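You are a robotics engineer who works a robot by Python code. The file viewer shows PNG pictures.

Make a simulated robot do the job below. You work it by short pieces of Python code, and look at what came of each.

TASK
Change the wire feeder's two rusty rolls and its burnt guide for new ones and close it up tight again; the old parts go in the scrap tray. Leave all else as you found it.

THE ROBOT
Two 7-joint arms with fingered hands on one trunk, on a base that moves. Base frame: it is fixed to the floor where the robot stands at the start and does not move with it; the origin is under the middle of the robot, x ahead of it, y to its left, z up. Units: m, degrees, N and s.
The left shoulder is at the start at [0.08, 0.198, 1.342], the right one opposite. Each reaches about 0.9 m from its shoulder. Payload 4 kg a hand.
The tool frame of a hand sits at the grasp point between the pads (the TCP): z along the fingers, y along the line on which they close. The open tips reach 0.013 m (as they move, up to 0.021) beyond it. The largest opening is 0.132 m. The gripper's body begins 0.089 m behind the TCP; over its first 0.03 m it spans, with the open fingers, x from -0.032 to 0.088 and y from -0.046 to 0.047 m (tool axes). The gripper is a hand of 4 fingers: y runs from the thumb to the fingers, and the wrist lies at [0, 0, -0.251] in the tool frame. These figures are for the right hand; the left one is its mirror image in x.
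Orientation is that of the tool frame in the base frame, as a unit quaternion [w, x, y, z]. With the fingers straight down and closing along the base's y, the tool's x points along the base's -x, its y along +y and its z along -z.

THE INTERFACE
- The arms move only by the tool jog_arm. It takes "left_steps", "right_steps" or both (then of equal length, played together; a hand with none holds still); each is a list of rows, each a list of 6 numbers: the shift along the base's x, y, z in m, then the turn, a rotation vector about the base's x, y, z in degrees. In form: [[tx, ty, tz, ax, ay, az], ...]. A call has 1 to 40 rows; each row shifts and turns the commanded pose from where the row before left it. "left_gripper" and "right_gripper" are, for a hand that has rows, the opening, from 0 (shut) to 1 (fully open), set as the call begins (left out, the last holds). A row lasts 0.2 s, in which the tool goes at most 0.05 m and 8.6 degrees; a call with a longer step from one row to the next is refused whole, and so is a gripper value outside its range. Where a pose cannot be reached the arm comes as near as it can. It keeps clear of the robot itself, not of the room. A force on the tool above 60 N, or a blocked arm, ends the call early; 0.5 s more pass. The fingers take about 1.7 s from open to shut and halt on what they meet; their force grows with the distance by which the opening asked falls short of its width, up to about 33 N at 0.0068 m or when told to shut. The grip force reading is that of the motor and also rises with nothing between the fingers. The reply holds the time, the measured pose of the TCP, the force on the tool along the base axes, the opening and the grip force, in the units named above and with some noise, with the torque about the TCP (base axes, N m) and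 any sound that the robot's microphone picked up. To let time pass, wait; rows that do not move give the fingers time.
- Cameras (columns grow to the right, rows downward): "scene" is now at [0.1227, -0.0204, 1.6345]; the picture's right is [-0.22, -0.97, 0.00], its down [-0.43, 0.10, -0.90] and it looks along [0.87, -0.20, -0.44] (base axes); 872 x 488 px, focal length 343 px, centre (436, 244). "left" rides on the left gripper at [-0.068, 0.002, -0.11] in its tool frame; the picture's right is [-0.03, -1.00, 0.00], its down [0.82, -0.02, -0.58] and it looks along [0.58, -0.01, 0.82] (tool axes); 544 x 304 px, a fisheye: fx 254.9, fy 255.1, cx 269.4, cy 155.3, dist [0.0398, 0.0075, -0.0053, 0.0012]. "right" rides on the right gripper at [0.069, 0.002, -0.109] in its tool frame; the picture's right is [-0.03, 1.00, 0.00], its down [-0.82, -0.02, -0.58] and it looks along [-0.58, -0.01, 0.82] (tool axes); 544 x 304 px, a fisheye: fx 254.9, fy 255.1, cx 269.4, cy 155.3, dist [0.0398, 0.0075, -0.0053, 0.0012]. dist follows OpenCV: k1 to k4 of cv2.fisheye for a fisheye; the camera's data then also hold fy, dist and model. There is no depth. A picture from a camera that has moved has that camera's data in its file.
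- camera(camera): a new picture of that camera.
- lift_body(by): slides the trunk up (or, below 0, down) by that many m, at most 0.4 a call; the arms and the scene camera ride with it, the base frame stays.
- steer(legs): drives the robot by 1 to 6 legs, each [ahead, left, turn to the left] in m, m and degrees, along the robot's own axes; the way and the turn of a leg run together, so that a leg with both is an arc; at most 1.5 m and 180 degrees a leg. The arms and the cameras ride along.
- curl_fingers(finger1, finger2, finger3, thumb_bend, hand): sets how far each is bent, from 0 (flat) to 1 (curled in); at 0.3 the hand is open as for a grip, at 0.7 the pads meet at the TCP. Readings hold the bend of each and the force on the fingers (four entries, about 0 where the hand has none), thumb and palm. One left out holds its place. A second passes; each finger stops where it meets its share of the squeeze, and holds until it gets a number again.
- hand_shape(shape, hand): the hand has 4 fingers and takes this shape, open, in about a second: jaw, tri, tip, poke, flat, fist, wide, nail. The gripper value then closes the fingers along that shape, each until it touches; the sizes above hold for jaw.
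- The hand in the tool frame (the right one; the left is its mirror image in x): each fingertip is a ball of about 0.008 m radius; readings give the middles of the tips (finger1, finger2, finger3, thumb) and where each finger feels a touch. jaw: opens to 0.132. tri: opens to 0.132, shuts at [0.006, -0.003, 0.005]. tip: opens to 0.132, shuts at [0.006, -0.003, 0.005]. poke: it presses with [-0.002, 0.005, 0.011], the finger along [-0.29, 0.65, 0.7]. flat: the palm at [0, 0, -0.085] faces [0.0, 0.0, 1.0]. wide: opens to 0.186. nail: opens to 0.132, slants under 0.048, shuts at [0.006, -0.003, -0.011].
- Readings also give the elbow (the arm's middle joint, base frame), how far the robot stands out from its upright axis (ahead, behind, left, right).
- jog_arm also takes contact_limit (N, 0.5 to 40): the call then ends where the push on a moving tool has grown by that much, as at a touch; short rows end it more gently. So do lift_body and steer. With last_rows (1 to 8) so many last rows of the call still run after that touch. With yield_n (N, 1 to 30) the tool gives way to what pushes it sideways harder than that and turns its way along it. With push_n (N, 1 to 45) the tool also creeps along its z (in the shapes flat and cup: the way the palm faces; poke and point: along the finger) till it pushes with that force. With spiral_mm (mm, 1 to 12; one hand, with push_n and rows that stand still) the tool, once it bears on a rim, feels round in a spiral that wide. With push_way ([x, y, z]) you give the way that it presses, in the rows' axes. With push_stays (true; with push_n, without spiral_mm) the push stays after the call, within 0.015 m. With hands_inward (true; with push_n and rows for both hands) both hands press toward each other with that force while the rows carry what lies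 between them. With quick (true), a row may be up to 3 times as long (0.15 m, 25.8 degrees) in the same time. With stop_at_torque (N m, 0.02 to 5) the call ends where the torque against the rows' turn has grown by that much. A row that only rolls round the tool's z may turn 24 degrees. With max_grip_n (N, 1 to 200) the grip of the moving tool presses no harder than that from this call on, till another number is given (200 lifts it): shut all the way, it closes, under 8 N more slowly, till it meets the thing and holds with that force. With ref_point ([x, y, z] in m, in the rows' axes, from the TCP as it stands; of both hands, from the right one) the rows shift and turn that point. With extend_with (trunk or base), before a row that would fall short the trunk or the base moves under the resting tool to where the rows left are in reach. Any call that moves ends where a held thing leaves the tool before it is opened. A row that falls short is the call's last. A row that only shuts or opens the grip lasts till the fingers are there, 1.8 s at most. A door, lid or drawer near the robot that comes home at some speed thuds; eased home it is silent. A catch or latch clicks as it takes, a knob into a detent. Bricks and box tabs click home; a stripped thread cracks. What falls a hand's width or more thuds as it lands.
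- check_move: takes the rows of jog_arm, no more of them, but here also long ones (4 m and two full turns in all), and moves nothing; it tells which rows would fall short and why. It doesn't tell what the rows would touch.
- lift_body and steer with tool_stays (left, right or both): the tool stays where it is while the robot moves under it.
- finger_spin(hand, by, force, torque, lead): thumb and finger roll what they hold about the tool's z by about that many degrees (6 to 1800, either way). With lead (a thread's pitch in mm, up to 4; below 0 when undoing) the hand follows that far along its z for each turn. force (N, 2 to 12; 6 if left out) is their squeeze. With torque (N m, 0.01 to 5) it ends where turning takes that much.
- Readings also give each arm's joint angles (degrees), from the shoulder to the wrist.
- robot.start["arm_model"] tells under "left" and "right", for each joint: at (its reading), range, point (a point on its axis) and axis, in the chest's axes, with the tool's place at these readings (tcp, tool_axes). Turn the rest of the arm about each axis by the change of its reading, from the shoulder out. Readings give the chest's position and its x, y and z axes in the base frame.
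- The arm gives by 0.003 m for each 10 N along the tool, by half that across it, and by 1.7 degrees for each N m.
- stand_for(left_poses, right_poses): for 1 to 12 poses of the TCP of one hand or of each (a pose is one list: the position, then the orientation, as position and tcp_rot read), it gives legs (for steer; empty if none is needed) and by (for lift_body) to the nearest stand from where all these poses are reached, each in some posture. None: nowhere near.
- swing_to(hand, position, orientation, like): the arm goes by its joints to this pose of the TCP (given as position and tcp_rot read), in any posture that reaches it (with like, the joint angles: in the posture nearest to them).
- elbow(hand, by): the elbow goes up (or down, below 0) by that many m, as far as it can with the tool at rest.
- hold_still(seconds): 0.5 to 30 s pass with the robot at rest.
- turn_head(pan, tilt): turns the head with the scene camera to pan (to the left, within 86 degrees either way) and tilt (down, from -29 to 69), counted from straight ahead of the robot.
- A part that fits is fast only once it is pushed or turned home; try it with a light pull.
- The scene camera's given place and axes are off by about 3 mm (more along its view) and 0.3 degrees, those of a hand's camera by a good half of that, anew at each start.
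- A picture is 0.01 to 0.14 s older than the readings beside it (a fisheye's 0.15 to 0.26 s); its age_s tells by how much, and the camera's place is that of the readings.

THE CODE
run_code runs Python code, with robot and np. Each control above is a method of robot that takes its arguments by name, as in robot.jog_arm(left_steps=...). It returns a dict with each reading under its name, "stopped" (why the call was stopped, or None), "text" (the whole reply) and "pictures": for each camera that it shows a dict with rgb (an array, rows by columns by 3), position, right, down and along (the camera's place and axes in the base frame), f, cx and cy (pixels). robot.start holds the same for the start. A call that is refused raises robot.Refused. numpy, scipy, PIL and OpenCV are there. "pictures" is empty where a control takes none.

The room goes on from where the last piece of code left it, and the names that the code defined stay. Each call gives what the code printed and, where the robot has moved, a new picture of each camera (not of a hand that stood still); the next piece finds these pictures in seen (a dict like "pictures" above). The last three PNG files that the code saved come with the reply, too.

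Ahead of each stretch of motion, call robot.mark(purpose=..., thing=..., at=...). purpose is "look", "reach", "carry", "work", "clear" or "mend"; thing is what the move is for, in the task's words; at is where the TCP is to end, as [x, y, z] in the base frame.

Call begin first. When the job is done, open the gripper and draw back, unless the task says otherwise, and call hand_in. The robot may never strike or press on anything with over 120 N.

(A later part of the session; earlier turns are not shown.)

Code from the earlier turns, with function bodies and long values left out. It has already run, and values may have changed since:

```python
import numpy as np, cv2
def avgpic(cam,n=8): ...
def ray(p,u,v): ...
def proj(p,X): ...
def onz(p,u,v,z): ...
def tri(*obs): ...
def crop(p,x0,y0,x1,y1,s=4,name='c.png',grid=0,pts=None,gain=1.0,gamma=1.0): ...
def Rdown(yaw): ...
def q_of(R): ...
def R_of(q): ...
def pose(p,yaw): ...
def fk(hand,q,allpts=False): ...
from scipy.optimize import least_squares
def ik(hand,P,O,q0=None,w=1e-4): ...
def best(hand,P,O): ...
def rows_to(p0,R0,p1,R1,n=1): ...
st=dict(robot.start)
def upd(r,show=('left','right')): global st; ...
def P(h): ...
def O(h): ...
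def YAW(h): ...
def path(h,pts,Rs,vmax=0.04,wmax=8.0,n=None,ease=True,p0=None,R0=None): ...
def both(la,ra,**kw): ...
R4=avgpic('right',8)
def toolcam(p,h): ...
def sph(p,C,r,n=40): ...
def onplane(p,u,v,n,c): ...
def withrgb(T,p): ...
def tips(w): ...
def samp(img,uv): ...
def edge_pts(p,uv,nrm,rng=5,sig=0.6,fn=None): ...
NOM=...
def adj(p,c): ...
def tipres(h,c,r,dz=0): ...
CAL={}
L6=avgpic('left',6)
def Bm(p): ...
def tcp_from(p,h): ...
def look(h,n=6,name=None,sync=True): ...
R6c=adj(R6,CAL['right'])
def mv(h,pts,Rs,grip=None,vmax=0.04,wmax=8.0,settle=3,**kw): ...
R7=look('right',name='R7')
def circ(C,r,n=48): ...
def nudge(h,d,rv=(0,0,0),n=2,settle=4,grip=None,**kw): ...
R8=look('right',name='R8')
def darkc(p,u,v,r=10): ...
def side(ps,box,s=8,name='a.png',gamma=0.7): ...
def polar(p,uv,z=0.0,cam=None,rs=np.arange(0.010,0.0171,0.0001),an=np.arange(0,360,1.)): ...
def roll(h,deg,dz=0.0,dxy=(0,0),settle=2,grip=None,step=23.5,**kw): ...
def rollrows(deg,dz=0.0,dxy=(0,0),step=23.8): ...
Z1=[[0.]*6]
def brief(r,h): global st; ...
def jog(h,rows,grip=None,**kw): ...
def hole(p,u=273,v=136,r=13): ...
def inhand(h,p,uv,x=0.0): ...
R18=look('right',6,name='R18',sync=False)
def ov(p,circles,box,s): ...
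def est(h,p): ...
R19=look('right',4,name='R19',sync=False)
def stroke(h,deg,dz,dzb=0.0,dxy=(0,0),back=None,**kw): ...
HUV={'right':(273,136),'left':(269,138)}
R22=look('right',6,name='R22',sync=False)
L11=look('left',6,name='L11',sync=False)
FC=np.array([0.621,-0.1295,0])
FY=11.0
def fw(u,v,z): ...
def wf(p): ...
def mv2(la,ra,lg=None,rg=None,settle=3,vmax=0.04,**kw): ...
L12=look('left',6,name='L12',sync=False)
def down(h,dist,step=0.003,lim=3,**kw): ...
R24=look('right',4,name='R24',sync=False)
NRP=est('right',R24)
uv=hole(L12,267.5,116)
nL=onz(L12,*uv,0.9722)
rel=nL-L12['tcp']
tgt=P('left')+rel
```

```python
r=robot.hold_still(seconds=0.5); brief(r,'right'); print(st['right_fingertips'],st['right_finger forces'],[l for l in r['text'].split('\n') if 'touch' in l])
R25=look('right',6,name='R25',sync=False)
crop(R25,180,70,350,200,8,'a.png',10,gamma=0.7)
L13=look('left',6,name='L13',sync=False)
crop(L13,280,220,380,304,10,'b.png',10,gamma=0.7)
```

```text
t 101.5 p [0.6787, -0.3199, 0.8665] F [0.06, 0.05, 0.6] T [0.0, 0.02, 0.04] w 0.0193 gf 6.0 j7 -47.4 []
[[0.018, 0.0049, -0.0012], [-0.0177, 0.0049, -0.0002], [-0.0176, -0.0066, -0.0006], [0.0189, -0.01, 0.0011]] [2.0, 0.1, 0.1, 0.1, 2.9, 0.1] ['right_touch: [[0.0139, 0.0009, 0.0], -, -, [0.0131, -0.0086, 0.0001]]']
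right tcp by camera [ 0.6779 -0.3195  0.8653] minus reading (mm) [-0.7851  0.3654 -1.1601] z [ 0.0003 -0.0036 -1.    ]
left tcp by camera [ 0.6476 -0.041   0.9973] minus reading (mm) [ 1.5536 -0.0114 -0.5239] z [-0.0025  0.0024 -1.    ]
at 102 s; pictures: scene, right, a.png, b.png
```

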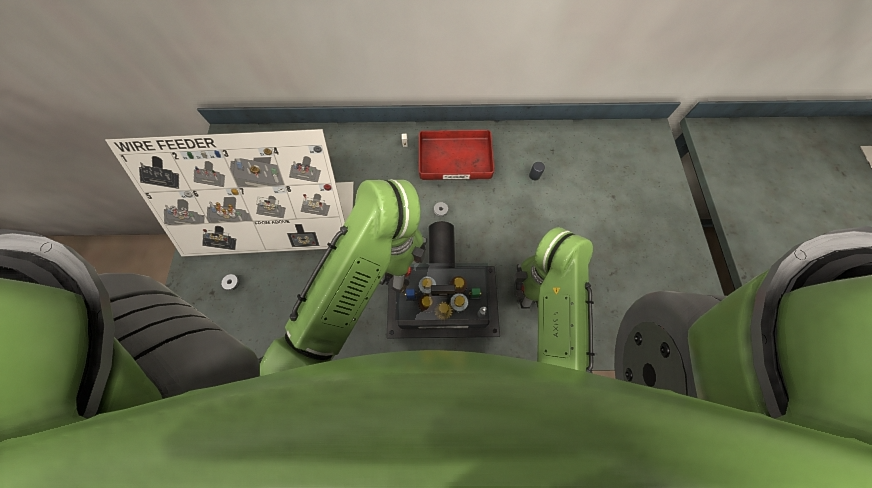

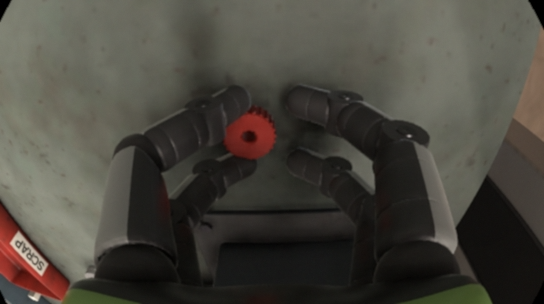

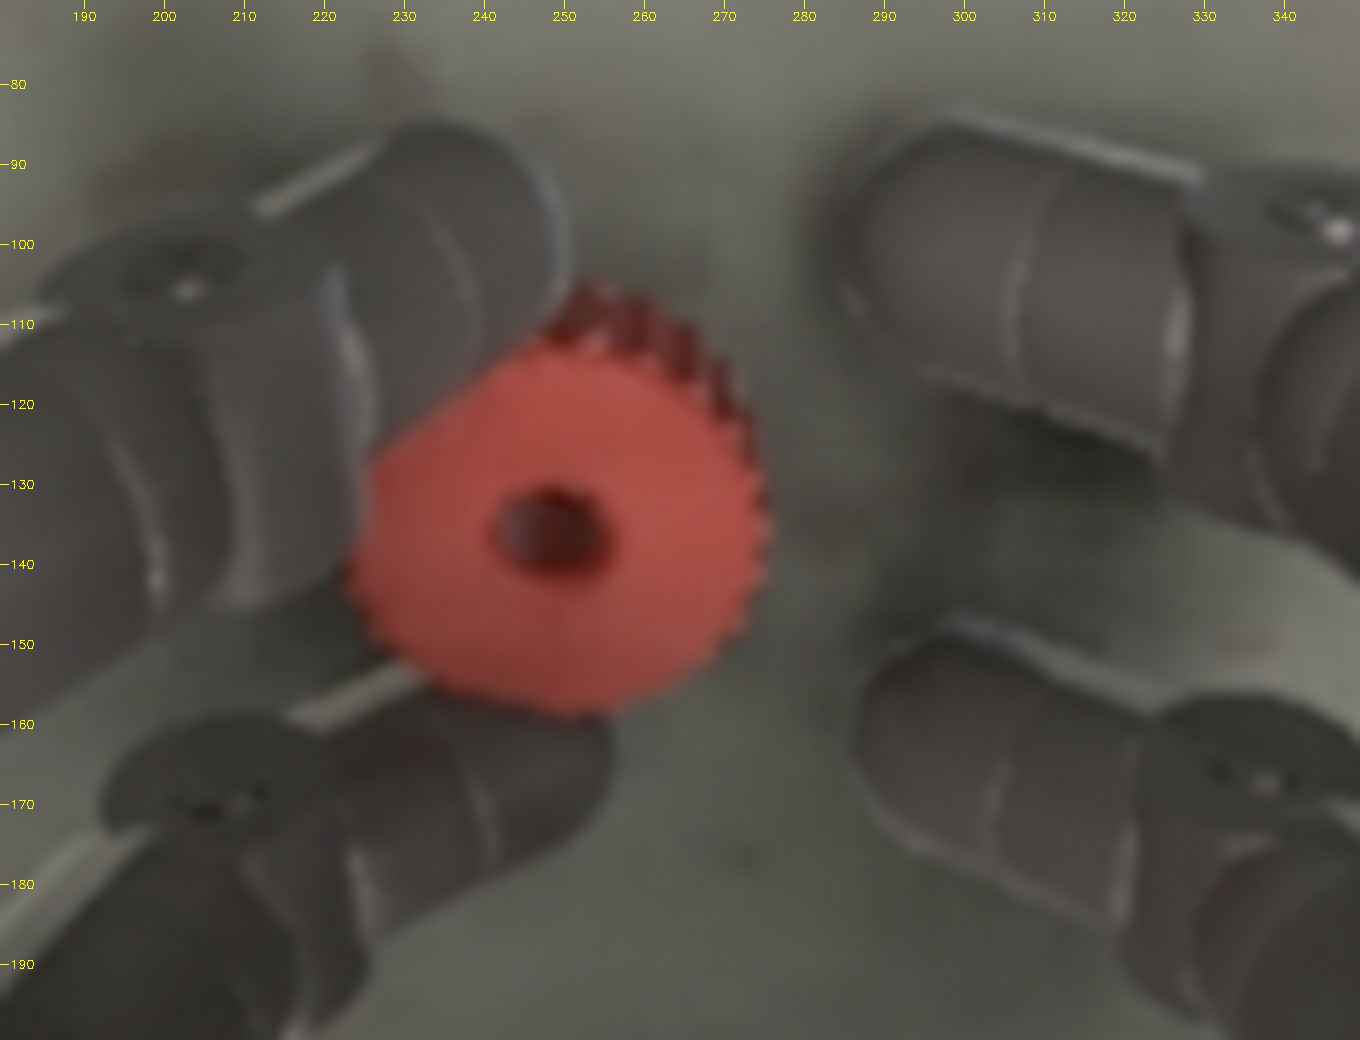

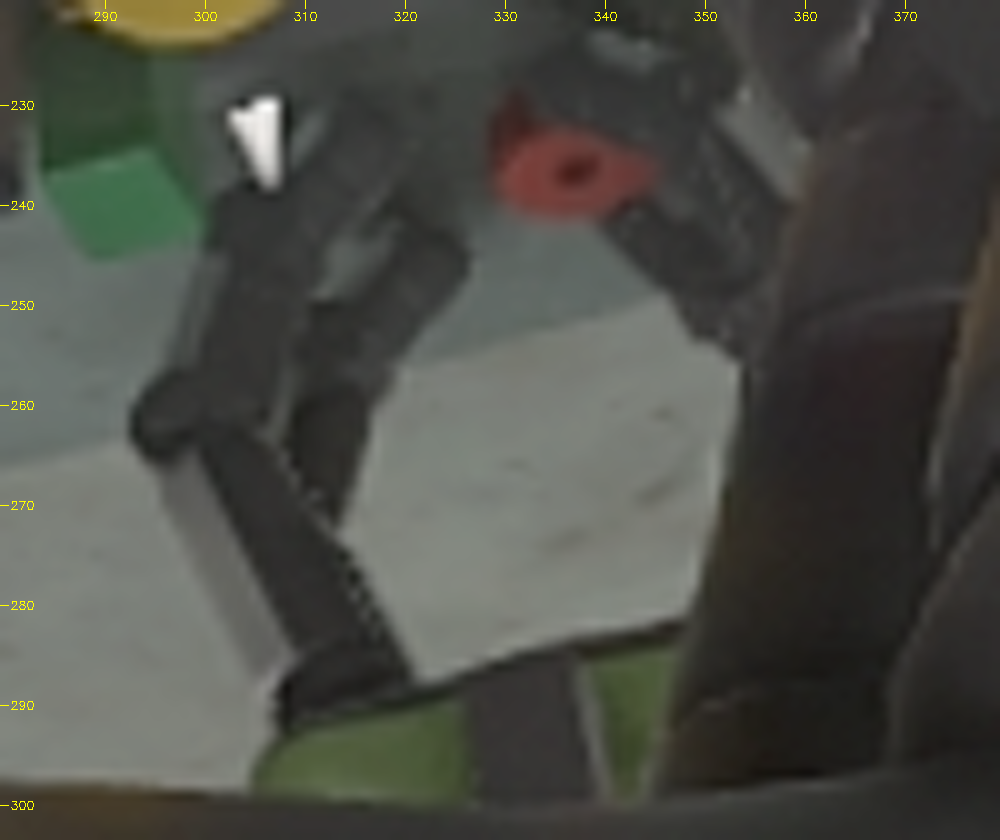

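```python
print(r['text'])
R26=look('right',4,name='R26',sync=False)
crop(R26,180,70,350,200,8,'a.png',10,gamma=0.7)
```

```text
time: 101.5
left_position: [0.646, -0.041, 0.9978]
left_tcp_rot: [0.001, -0.611, 0.792, 0.002]
left_ft_force: [-0.3, 0.3, 0.8]
left_mean force: [0.17, -0.2, -0.4]
left_ft_torque: [-0.02, 0.01, -0.02]
left_grip_width: 0.0391
left_finger_force: 0.0
left_shape: jaw
left_bend: [0.58, 0.58, 0.58, 0.58]
left_finger forces: [0.1, 0.0, 0.0, 0.1, 0.0, 0.0]
left_fingertips: [[-0.0177, 0.0276, 0.0062], [0.0185, 0.028, 0.006], [0.0184, -0.0283, 0.0064], [-0.0182, -0.0266, 0.0054]]
left_joint angles: [-32.0, -58.2, 78.8, 88.0, 126.2, 139.6, -46.7]
left_elbow: [0.3654, 0.0704, 1.1855]
right_position: [0.6787, -0.3199, 0.8665]
right_tcp_rot: [-0.001, 0.772, -0.635, 0.0]
right_ft_force: [0.5, -0.6, 0.2]
right_mean force: [0.06, 0.05, 0.6]
right_ft_torque: [0.0, 0.02, 0.04]
right_grip_width: 0.0193
right_finger_force: 6.0
right_shape: tip
right_bend: [0.73, 0.72, 0.72, 0.65]
right_finger forces: [2.0, 0.1, 0.1, 0.1, 2.9, 0.1]
right_fingertips: [[0.018, 0.0049, -0.0012], [-0.0177, 0.0049, -0.0002], [-0.0176, -0.0066, -0.0006], [0.0189, -0.01, 0.0011]]
right_touch: [[0.0139, 0.0009, 0.0], -, -, [0.0131, -0.0086, 0.0001]]
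right_joint angles: [5.1, -34.9, 17.3, 115.6, 138.3, 121.3, -47.4]
right_elbow: [0.3741, -0.3481, 1.1138]
trunk travel left (down, up): [-0.829, 0.011]
robot x, y, heading: [0.3686, -0.1579, 10.4]
stands out: [0.364, 0.275, 0.352, 0.31]
chest position: [0.3695, -0.158, 1.4188]
chest axes: [[0.9838, 0.1792, -0.0005], [-0.1792, 0.9838, 0.0001], [0.0005, -0.0001, 1.0]]
head pan, tilt: [0.0, 68.7]
right tcp by camera [ 0.6779 -0.3195  0.8653] minus reading (mm) [-0.7851  0.3654 -1.1601] z [ 0.0003 -0.0036 -1.    ]
at 102 s; pictures: a.png
```

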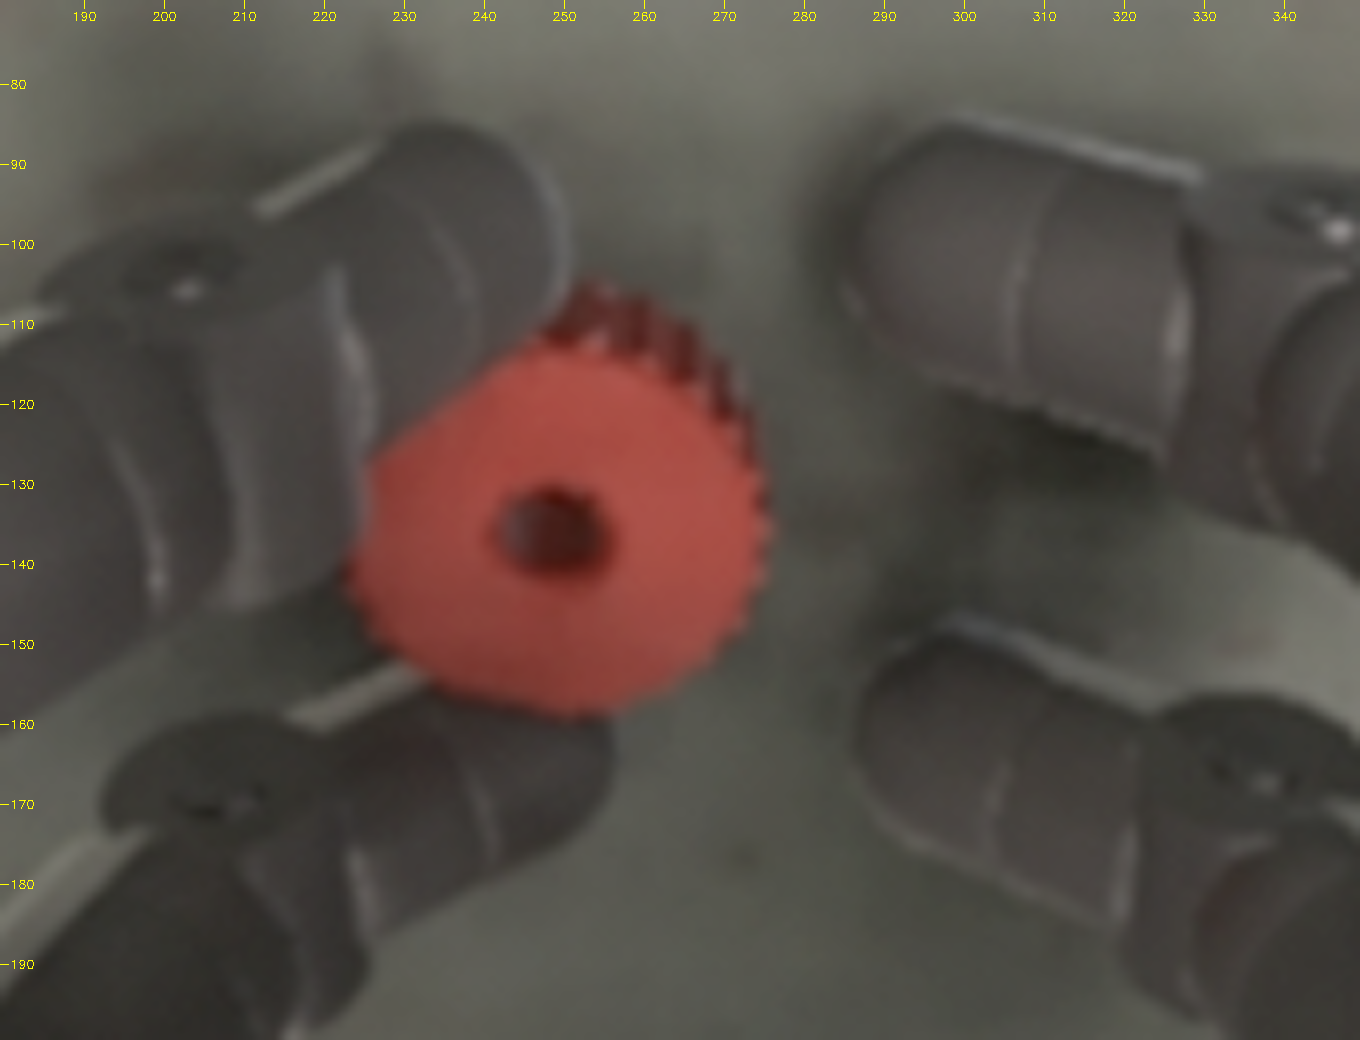

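```python
def curl(h,**k):
    r=robot.curl_fingers(hand=h,**k); brief(r,h); print('   ',st[h+'_fingertips'],st[h+'_bend'],st[h+'_finger forces'],[l for l in r['text'].split('\n') if l.startswith(h+'_touch')]); return r
robot.mark(purpose="mend",thing="right cover nut",at=list(map(float,NRP)))
curl('right',thumb_bend=0.56,finger2=0.56)
Ra=look('right',3,sync=False)
side([Ra],(180,70,350,200),6)
```

```text
t 102.7 p [0.6787, -0.3199, 0.8667] F [-0.13, 0.08, -0.04] T [0.03, -0.03, 0.03] w 0.0201 gf 0.1 j7 -47.4 []
    [[0.0183, 0.0045, 0.0003], [-0.0181, 0.0313, 0.0045], [-0.0182, -0.0068, -0.0013], [0.0181, -0.0305, 0.0037]] [0.73, 0.56, 0.72, 0.55] [0.0, 0.1, 0.0, 0.0, 0.1, 0.1] []
right tcp by camera [ 0.6778 -0.3194  0.8655] minus reading (mm) [-0.861   0.4674 -1.1613] z [ 0.0005 -0.0036 -1.    ]
at 103 s; pictures: scene, a.png
```

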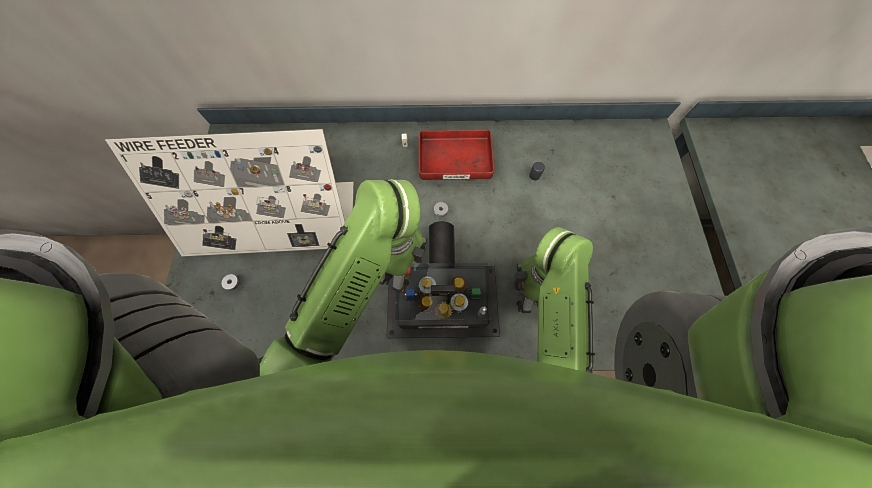

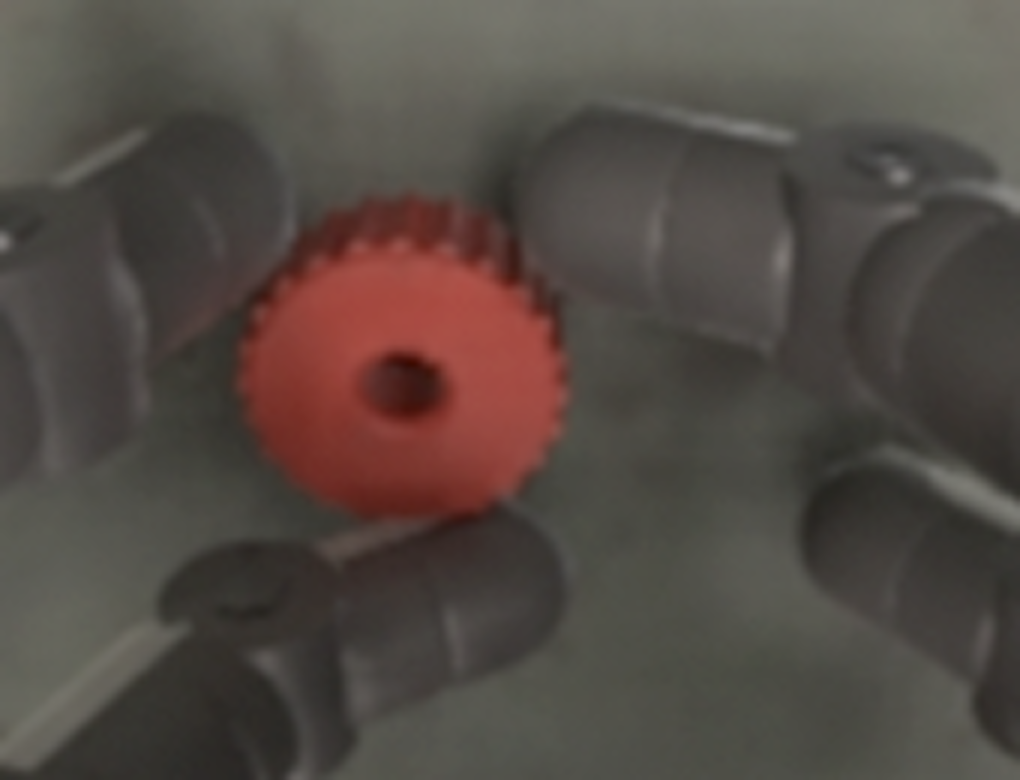

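```python
uv=hole(Ra,247,134); NRP=onz(Ra,*uv,0.8655); print('nutR parked at',NRP)
est('right',Ra); p0=P('right')
robot.mark(purpose="reach",thing="left cover nut",at=[float(tgt[0]),float(tgt[1]),0.9745])
est('left',L13)
mv2(([[tgt[0],tgt[1],0.985],[tgt[0],tgt[1],0.9765]],[Rdown(10),Rdown(-20)]),([p0+[0,0,0.035],fw(0.05,-0.21,0.985)],[Rdown(101),Rdown(101)]),lg=0.16,settle=4)
L14=look('left',4,name='L14',sync=False); uv=hole(L14,269,135); print(uv,inhand('left',L14,uv),st['chest position'],st['left_joint angles'],st['right_joint angles'])
R27=look('right',4,name='R27',sync=False)
```

```text
nutR parked at [ 0.691  -0.3189  0.8655]
right hand would fall short: row 14 (row 14: the arm would meet the robot's body; short by 0.004 m and 0.0 degrees; no clear posture reaches the last pose from here; it does with the base 0.0 m ahead and 0.1 to the left; it does with the tool turned by [-8.0, -12.0, 0.0] degrees about the base axes; with extend_with the robot looks for a place from which the rows are in reach)
left fingertips at the last pose, as now bent (base frame): [[0.672, -0.019, 0.971], [0.638, -0.007, 0.971], [0.619, -0.06, 0.971], [0.653, -0.071, 0.972]]
right fingertips at the last pose, as now bent (base frame): [[0.708, -0.346, 0.985], [0.676, -0.315, 0.98], [0.713, -0.308, 0.986], [0.743, -0.339, 0.981]]
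Traceback (most recent call last):
  File "code47", line 6, in <module>
    mv2(([[tgt[0],tgt[1],0.985],[tgt[0],tgt[1],0.9765]],[Rdown(10),Rdown(-20)]),([p0+[0,0,0.035],fw(0.05,-0.21,0.985)],[Rdown(101),Rdown(101)]),lg=0.16,settle=4)
    ~~~^^^^^^^^^^^^^^^^^^^^^^^^^^^^^^^^^^^^^^^^^^^^^^^^^^^^^^^^^^^^^^^^^^^^^^^^^^^^^^^^^^^^^^^^^^^^^^^^^^^^^^^^^^^^^^^^^^^^^^^^^^^^^^^^^^^^^^^^^^^^^^^^^^^^^^^^^^
  File "code41", line 11, in mv2
    if not c['text'].startswith('every row'): print(c['text']); raise RuntimeError('not in reach')
                                                                ^^^^^^^^^^^^^^^^^^^^^^^^^^^^^^^^^^
RuntimeError: not in reach
at 103 s; pictures: scene
```

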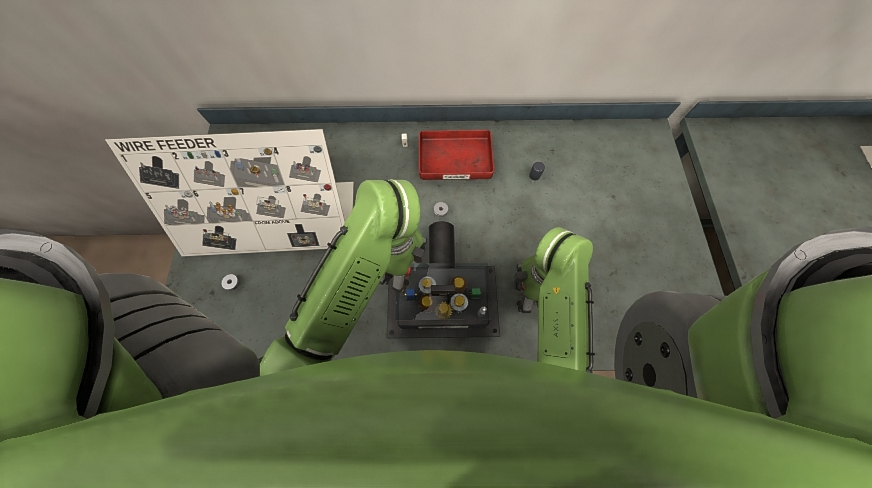

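```python
for u,v,z in [(0.05,-0.21,0.985),(0.03,-0.17,0.985),(0.05,-0.19,0.96),(0.03,-0.18,0.95),(0.1,-0.2,0.985),(0.03,-0.37,0.9),(0.1,-0.37,0.9),(0.15,-0.33,0.9),(0.2,-0.25,0.95)]:
    rows=path('right',[p0+[0,0,0.035],fw(u,v,z)],[Rdown(101)]*2)
    a,b=both(([[tgt[0],tgt[1],0.985],[tgt[0],tgt[1],0.9765]],[Rdown(10),Rdown(-20)]),([p0+[0,0,0.035],fw(u,v,z)],[Rdown(101),Rdown(101)]))
    print(u,v,z,'| alone:',robot.check_move(right_steps=rows)['text'].split('\n')[0][:120],'| both:',robot.check_move(left_steps=a,right_steps=b)['text'].split('\n')[0][:120])
```

```text
0.05 -0.21 0.985 | alone: right hand would fall short: row 5 (row 5: the arm would meet the robot's body; short by 0.012 m and 0.0 degrees; no cle | both: right hand would fall short: row 14 (row 14: the arm would meet the robot's body; short by 0.004 m and 0.0 degrees; no c
0.03 -0.17 0.985 | alone: every row is in reach | both: every row is in reach
0.05 -0.19 0.96 | alone: every row is in reach | both: every row is in reach
0.03 -0.18 0.95 | alone: every row is in reach | both: every row is in reach
0.1 -0.2 0.985 | alone: every row is in reach | both: every row is in reach
0.03 -0.37 0.9 | alone: every row is in reach | both: every row is in reach
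0.1 -0.37 0.9 | alone: every row is in reach | both: every row is in reach
0.15 -0.33 0.9 | alone: every row is in reach | both: every row is in reach
0.2 -0.25 0.95 | alone: every row is in reach | both: every row is in reach
at 103 s; pictures: scene
```

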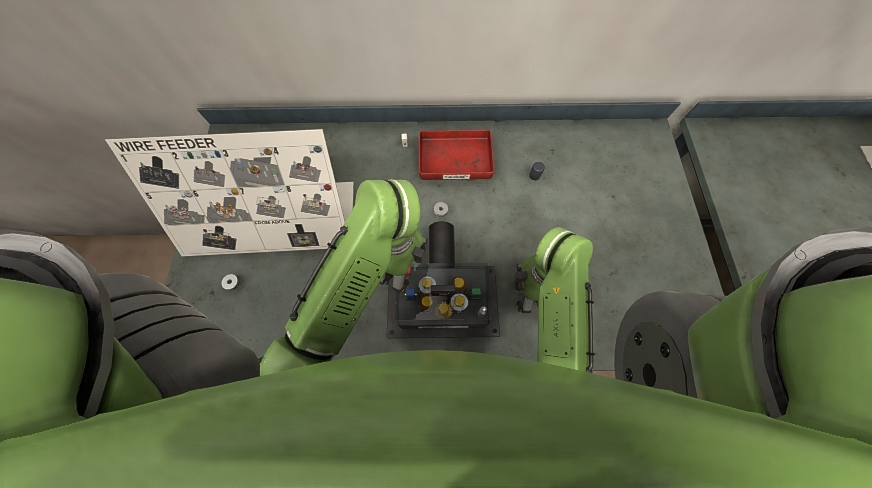

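```python
mv2(([[tgt[0],tgt[1],0.985],[tgt[0],tgt[1],0.9765]],[Rdown(10),Rdown(-20)]),([p0+[0,0,0.035],fw(0.02,-0.19,0.95),fw(0.015,-0.165,0.99)],[Rdown(101)]*3),lg=0.16,settle=4)
L14=look('left',4,name='L14',sync=False); uv=hole(L14,269,135); print(uv,inhand('left',L14,uv),st['chest position'],st['left_joint angles'],st['right_joint angles'])
R27=look('right',6,name='R27',sync=False)
crop(R27,150,0,400,300,4,'a.png',20,gamma=0.7)
```

```text
t 106.4 p [0.6452, -0.0413, 0.9778] F [0.13, -0.12, 0.11] T [-0.03, 0.0, 0.0] w 0.0223 gf 0.0 j7 -138.8 []
t 106.4 p [0.6673, -0.2887, 0.9891] F [0.09, -0.36, 0.15] T [0.0, 0.0, 0.0] w 0.0208 gf 0.1 j7 -64.0 []
left tcp by camera [ 0.6459 -0.0398  0.976 ] minus reading (mm) [ 0.7136  1.4606 -1.7955] z [-0.0021 -0.0016 -1.    ]
(np.float64(266.46708009831207), np.float64(134.73390627797582)) [0.    0.001 0.006] [0.3714, -0.157, 1.4176] [-31.7, -57.1, 75.5, 87.6, 129.9, 134.7, -138.8] [-4.5, -49.1, 45.7, 119.5, 112.1, 156.9, -64.0]
right tcp by camera [ 0.6669 -0.2896  0.9892] minus reading (mm) [-0.4079 -0.8668  0.0738] z [-0.0002 -0.0032 -1.    ]
at 106 s; pictures: scene, right, left, a.png
```

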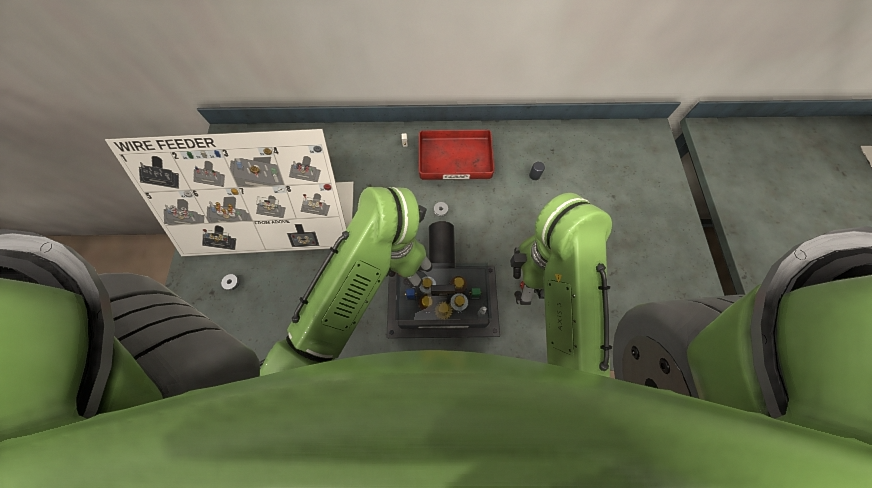

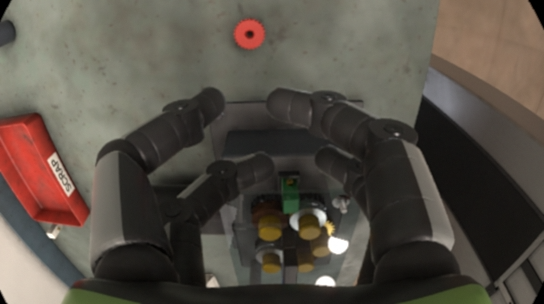

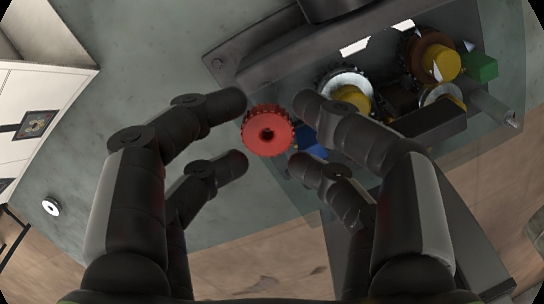

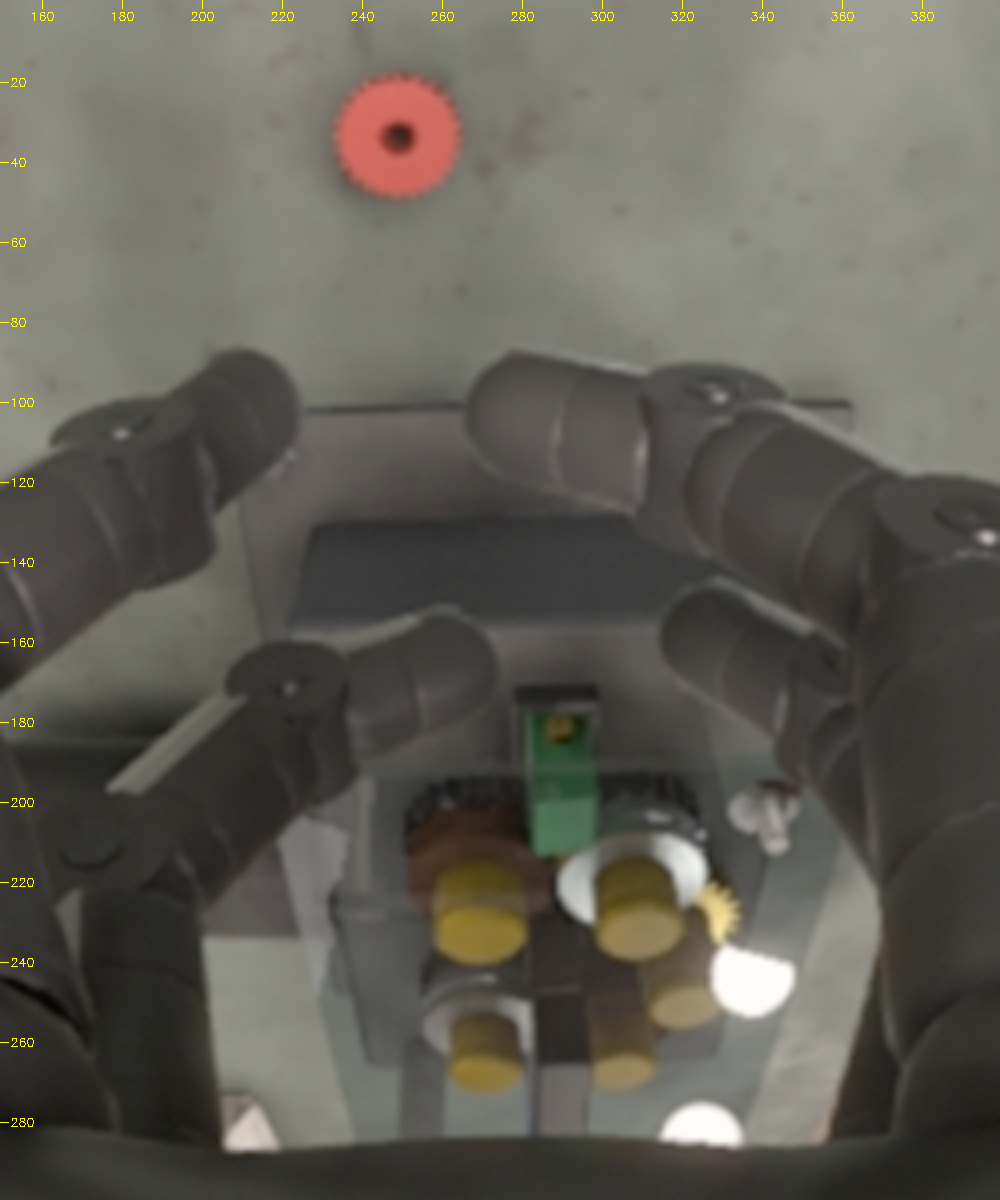

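```python
NRP=tri((R27,249,33.7),(Ra,*hole(Ra,247,134)))[0]; print('nutR',NRP)
robot.mark(purpose="work",thing="left cover nut",at=[0.6465,-0.0395,0.98])
jog('left',[[0.0002,0.0005,-0.0018,0,0,0]]*2+Z1*2)
La=look('left',2,sync=False); uv=hole(La,269,138); t=inhand('left',La,uv); print(uv,t)
assert 0.0005<t[2]<0.004
r=jog('left',Z1*3,grip=0.0,max_grip_n=22); print(st['left_fingertips'],st['left_finger forces'])
for i in range(5):
    jog('left',[[0,0,0,0,0,2.5]]); print(YAW('left'))
Lb=look('left',4,sync=False)
side([La,Lb],(235,100,305,175),8)
```

```text
nutR [ 0.6913 -0.32    0.8675]
t 107.5 p [0.6462, -0.0403, 0.9735] F [0.26, -0.4, 0.14] T [-0.02, 0.02, -0.02] w 0.0223 gf 0.0 j7 -138.4 []
left tcp by camera [ 0.6463 -0.0399  0.9737] minus reading (mm) [0.1309 0.4488 0.2115] z [-0.0018 -0.0003 -1.    ]
(np.float64(268.0275235670543), np.float64(138.25541870226382)) [0.     0.0002 0.0026]
t 109.4 p [0.6458, -0.0395, 0.9731] F [0.42, 0.25, 0.19] T [0.02, 0.02, 0.02] w 0.0 gf 17.8 j7 -138.3 []
[[-0.0171, 0.005, 0.0031], [0.0186, 0.0052, 0.0047], [0.0183, -0.0059, 0.0037], [-0.018, -0.0048, 0.0045]] [0.1, 0.0, 0.1, 0.0, 0.1, 0.0]
t 110.1 p [0.6457, -0.0395, 0.9732] F [2.7, -1.4, 0.7] T [-0.02, -0.02, 0.01] w 0.0 gf 22.0 j7 -136.3 []
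-17.4922555861201
t 111.3 p [0.6457, -0.0397, 0.973] F [2.7, -0.4, 0.4] T [-0.01, -0.02, -0.06] w 0.0 gf 22.3 j7 -134.1 []
-15.17407812168856
t 111.7 p [0.6456, -0.0396, 0.9729] F [4.4, -2.1, 0.3] T [-0.02, 0.02, -0.03] w 0.0 gf 22.3 j7 -131.9 []
-12.857383844016677
t 112.1 p [0.6457, -0.0396, 0.9727] F [2.4, -2.5, 0.2] T [-0.06, 0.0, -0.02] w 0.0 gf 22.2 j7 -129.5 []
-10.21237065785006
t 112.7 p [0.6457, -0.0395, 0.9727] F [2.1, -1.7, 0.3] T [0.02, -0.04, -0.07] w 0.0 gf 21.4 j7 -127.0 []
-7.452738179385242
left tcp by camera [ 0.6459 -0.0379  0.9721] minus reading (mm) [ 0.1506  1.6357 -0.5802] z [-0.0018 -0.0002 -1.    ]
at 113 s; pictures: scene, left, a.png
```

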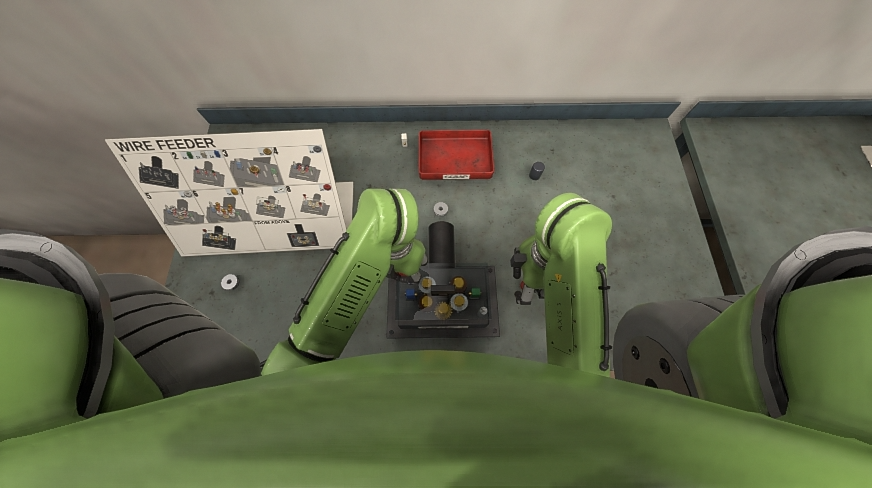

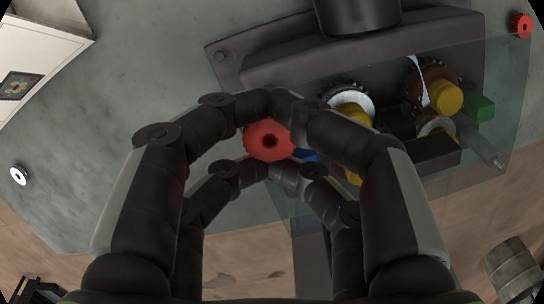

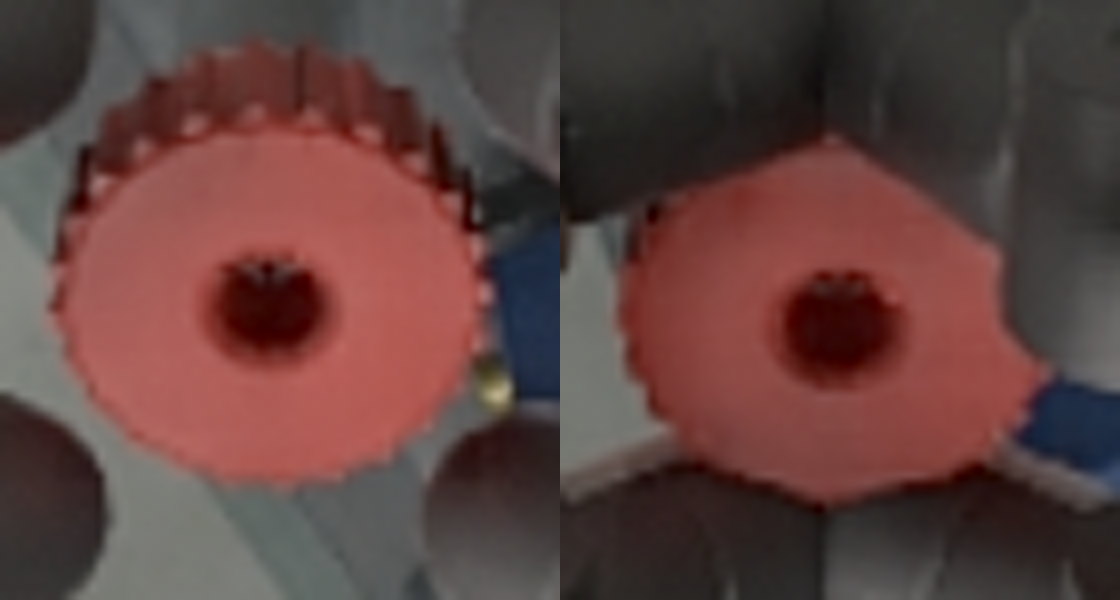

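```python
r=jog('left',rollrows(280,0.0010,(0.0003,-0.0003))+Z1*3)
q=look('left',3,sync=False); uv=hole(q,269,139); t=inhand('left',q,uv); print(uv,t,'top',(q['tcp'][2]+P('left')[2])/2-t[2],st['chest position'],st['left_joint angles'])
side([La,Lb,q],(235,100,305,175),7)
```

```text
t 115.9 p [0.6456, -0.0399, 0.9736] F [4.0, -2.56, -0.07] T [-0.03, -0.04, -0.04] w 0.0 gf 21.9 j7 139.4 []
left tcp by camera [ 0.6453 -0.0404  0.973 ] minus reading (mm) [-0.3108 -0.4956 -0.59  ] z [-0.0032  0.0043 -1.    ]
(np.float64(269.95031099175964), np.float64(140.43412638139762)) [ 0.     -0.0008  0.0005] top 0.9728070749470561 [0.3713, -0.1585, 1.4263] [-31.7, -36.7, 44.1, 107.4, 115.2, 153.2, 139.4]
at 116 s; pictures: scene, left, a.png
```

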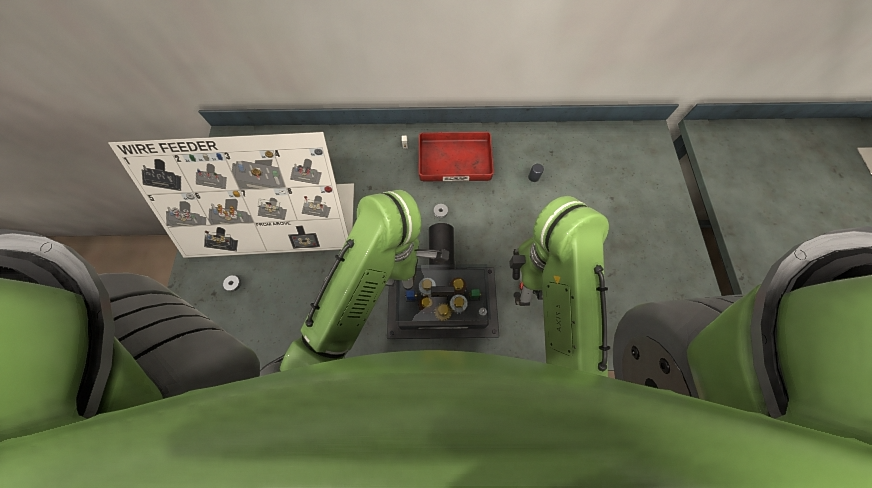

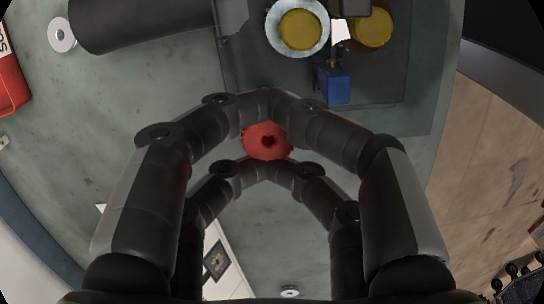

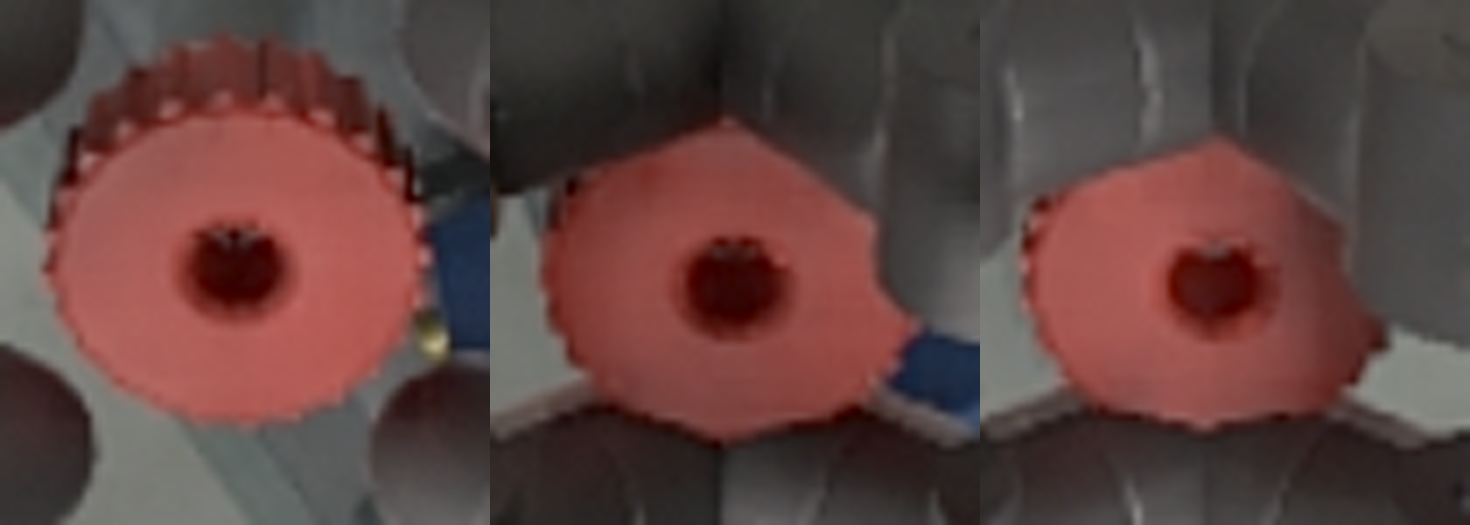

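```python
def stroke(h,deg,dz,dzb=0.0,dxy=(0,0),back=None,zr=(-0.0015,0.0045),**kw):
    r=jog(h,Z1+rollrows(-deg if back is None else back,dzb,dxy)+Z1*3,grip=0.16)
    p=look(h,2,sync=False); uv=hole(p,*HUV[h]); t=inhand(h,p,uv); print('   open: in hand',np.round(uv,1),t,'top z %.4f'%((p['tcp'][2]+P(h)[2])/2-t[2]),'chest',st['chest position'][2])
    if r['stopped'] or np.linalg.norm(r[h+'_mean force'])>2 or abs(t[1])>0.002 or not zr[0]<t[2]<zr[1]: raise RuntimeError('check')
    r=jog(h,Z1+rollrows(deg,dz)+Z1*3,grip=0.0,**kw)
    q=look(h,2,sync=False); uv=hole(q,*HUV[h]); t=inhand(h,q,uv); print('   shut: in hand',np.round(uv,1),t,'top z %.4f'%((q['tcp'][2]+P(h)[2])/2-t[2]),'chest',st['chest position'][2])
    return p,q
p,q=stroke('left',305,0.0011,dzb=0.0008,dxy=(0.0006,-0.0004),back=-298)
side([La,p,q],(235,100,305,175),7)
```

```text
t 120.7 p [0.6446, -0.0374, 0.9736] F [-0.11, -0.1, 0.18] T [-0.01, 0.05, 0.05] w 0.0203 gf 0.0 j7 -142.8 []
left tcp by camera [ 0.6459 -0.0375  0.9735] minus reading (mm) [ 1.3209 -0.1463 -0.0667] z [-0.0025  0.0027 -1.    ]
   open: in hand [270.9 135.1] [ 0.     -0.0013  0.0058] top z 0.9678 chest 1.4239
Traceback (most recent call last):
  File "code52", line 9, in <module>
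    p,q=stroke('left',305,0.0011,dzb=0.0008,dxy=(0.0006,-0.0004),back=-298)
        ~~~~~~^^^^^^^^^^^^^^^^^^^^^^^^^^^^^^^^^^^^^^^^^^^^^^^^^^^^^^^^^^^^^
  File "code52", line 5, in stroke
    if r['stopped'] or np.linalg.norm(r[h+'_mean force'])>2 or abs(t[1])>0.002 or not zr[0]<t[2]<zr[1]: raise RuntimeError('check')
                                                                                                        ^^^^^^^^^^^^^^^^^^^^^^^^^^^
RuntimeError: check
at 121 s; pictures: scene, left
```

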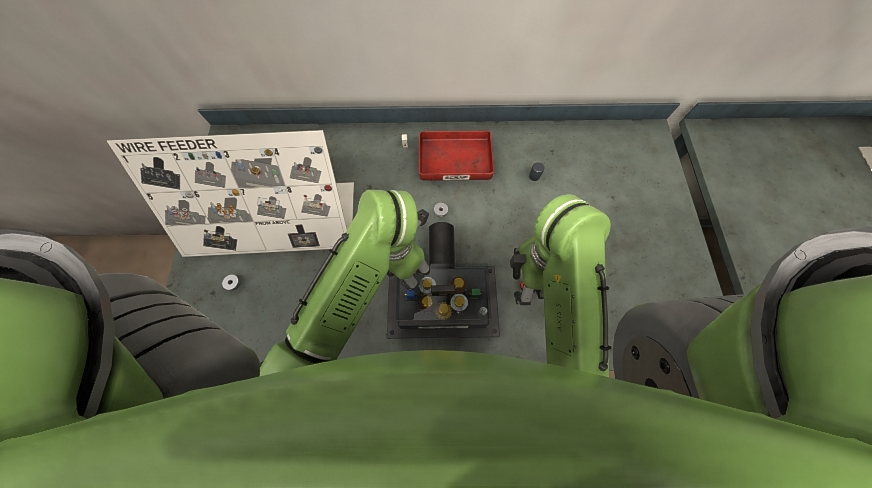

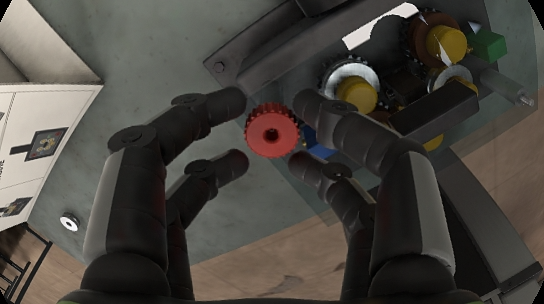

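```python
p=look('left',8,sync=False); Lc=p
def redness(g): return (g[...,0]-0.5*(g[...,1]+g[...,2]))/(g.sum(-1)+30)*300
def fit_top(cam,img,C0,R,fn,far=100,rng=4,free_r=False,iters=3,arcs=None,thr=5):
    """fit a horizontal circle (normal z of cam's frame) to its outline on the side away from the camera"""
    C=np.array(C0,float); q=dict(cam); q['rgb']=img
    for it in range(iters):
        away=C[:2]-cam['position'][:2]; a0=np.arctan2(away[1],away[0])
        an=a0+np.radians(np.arange(-far,far+1,2.0) if arcs is None else np.concatenate([np.arange(a,b,2.0) for a,b in arcs]))
        D=np.c_[np.cos(an),np.sin(an),0*an]
        uv=proj(cam,C+R*D); n=proj(cam,C+(R+1e-4)*D)-uv; n/=np.linalg.norm(n,axis=1)[:,None]
        e,s=edge_pts(q,uv,n,rng if it==0 else 2.5,fn=(lambda g:-fn(g)) if fn else None)
        m=s>thr; rays=np.array([ray(cam,*a)[1] for a in e[m]]); o=cam['position']
        def res(x):
            z=C0[2] if free_r else x[2]; r=x[2] if free_r else R
            X=o+rays*((z-o[2])/rays[:,2])[:,None]; return (np.hypot(X[:,0]-x[0],X[:,1]-x[1])-r)/0.0003
        s_=least_squares(res,np.r_[C[:2],R if free_r else C[2]],loss='soft_l1',x_scale=0.001)
        if free_r: C[:2]=s_.x[:2]; R=s_.x[2]
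        else: C=s_.x
    return C,R,np.std(s_.fun)*0.3,m.sum()
camL=adj(NOM['left'],CAL['left']); camR=adj(NOM['right'],CAL['right'])
for nm,pp in [('L12',L12),('L14',L14),('La',La),('Lc',Lc)]:
    C0=onz(pp,*hole(pp,*proj(pp,[0.6465,-0.0395,0.972])),0.972); print(nm,C0,fit_top(pp,pp['rgb'],C0,0.0135,redness,free_r=True),fit_top(pp,pp['rgb'],C0,0.0135,redness))
for nm,pp in [('R6',R6c),('R7',R7),('R8',R8),('R18',R18),('R19',R19)]:
    C0=onz(pp,*hole(pp,*proj(pp,[0.5951,-0.2169,0.972])),0.972); print(nm,C0,fit_top(pp,pp['rgb'],C0,0.0135,redness,free_r=True),fit_top(pp,pp['rgb'],C0,0.0135,redness))
side([L14,La,Lc],(250,118,290,155),13)
```

```text
left tcp by camera [ 0.6459 -0.0375  0.9735] minus reading (mm) [ 1.3209 -0.1463 -0.0667] z [-0.0025  0.0027 -1.    ]
L12 [ 0.6467 -0.0395  0.972 ] (array([ 0.6473, -0.0388,  0.972 ]), np.float64(0.01424780666353738), np.float64(0.42982276548640636), np.int64(101)) (array([ 0.6481, -0.0353,  0.9792]), 0.0135, np.float64(0.4060157642631915), np.int64(101))
L14 [ 0.6474 -0.0393  0.972 ] (array([ 0.6472, -0.0398,  0.972 ]), np.float64(0.013614786884334408), np.float64(0.26418675998105146), np.int64(101)) (array([ 0.6478, -0.04  ,  0.9731]), 0.0135, np.float64(0.2565656122602713), np.int64(101))
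La [ 0.6469 -0.0399  0.972 ] (array([ 0.6469, -0.0403,  0.972 ]), np.float64(0.013879246428501132), np.float64(0.28159131776562174), np.int64(101)) (array([ 0.6487, -0.0409,  0.9751]), 0.0135, np.float64(0.25571395938020375), np.int64(101))
Lc [ 0.6477 -0.0397  0.972 ] (array([ 0.6473, -0.04  ,  0.972 ]), np.float64(0.013658250891090313), np.float64(0.18869790586394453), np.int64(101)) (array([ 0.6481, -0.0404,  0.9735]), 0.0135, np.float64(0.18307048021601408), np.int64(101))
R6 [ 0.5962 -0.2166  0.972 ] (array([ 0.5955, -0.2164,  0.972 ]), np.float64(0.013505832313063904), np.float64(0.2993033694601205), np.int64(101)) (array([ 0.5953, -0.2164,  0.9724]), 0.0135, np.float64(0.30563606785031666), np.int64(101))
R7 [ 0.5933 -0.2166  0.972 ] (array([ 0.5936, -0.2165,  0.972 ]), np.float64(0.013358358687637812), np.float64(0.16008066470051738), np.int64(101)) (array([ 0.5935, -0.2172,  0.9708]), 0.0135, np.float64(0.16044372081866512), np.int64(101))
R8 [ 0.5951 -0.2169  0.972 ] (array([ 0.5951, -0.2171,  0.972 ]), np.float64(0.013440269577912622), np.float64(0.1600471283119441), np.int64(101)) (array([ 0.5951, -0.2174,  0.9715]), 0.0135, np.float64(0.1608680807076053), np.int64(101))
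R18 [ 0.5961 -0.2148  0.972 ] (array([ 0.5967, -0.2145,  0.972 ]), np.float64(0.013899998381998182), np.float64(0.3060158863534908), np.int64(101)) (array([ 0.5951, -0.2157,  0.9755]), 0.0135, np.float64(0.2938549281549781), np.int64(101))
R19 [ 0.5957 -0.2182  0.972 ] (array([ 0.5959, -0.2178,  0.972 ]), np.float64(0.013599715589654388), np.float64(0.15904001459546027), np.int64(101)) (array([ 0.5956, -0.2174,  0.9729]), 0.0135, np.float64(0.15769717150874857), np.int64(101))
at 121 s; pictures: a.png
```

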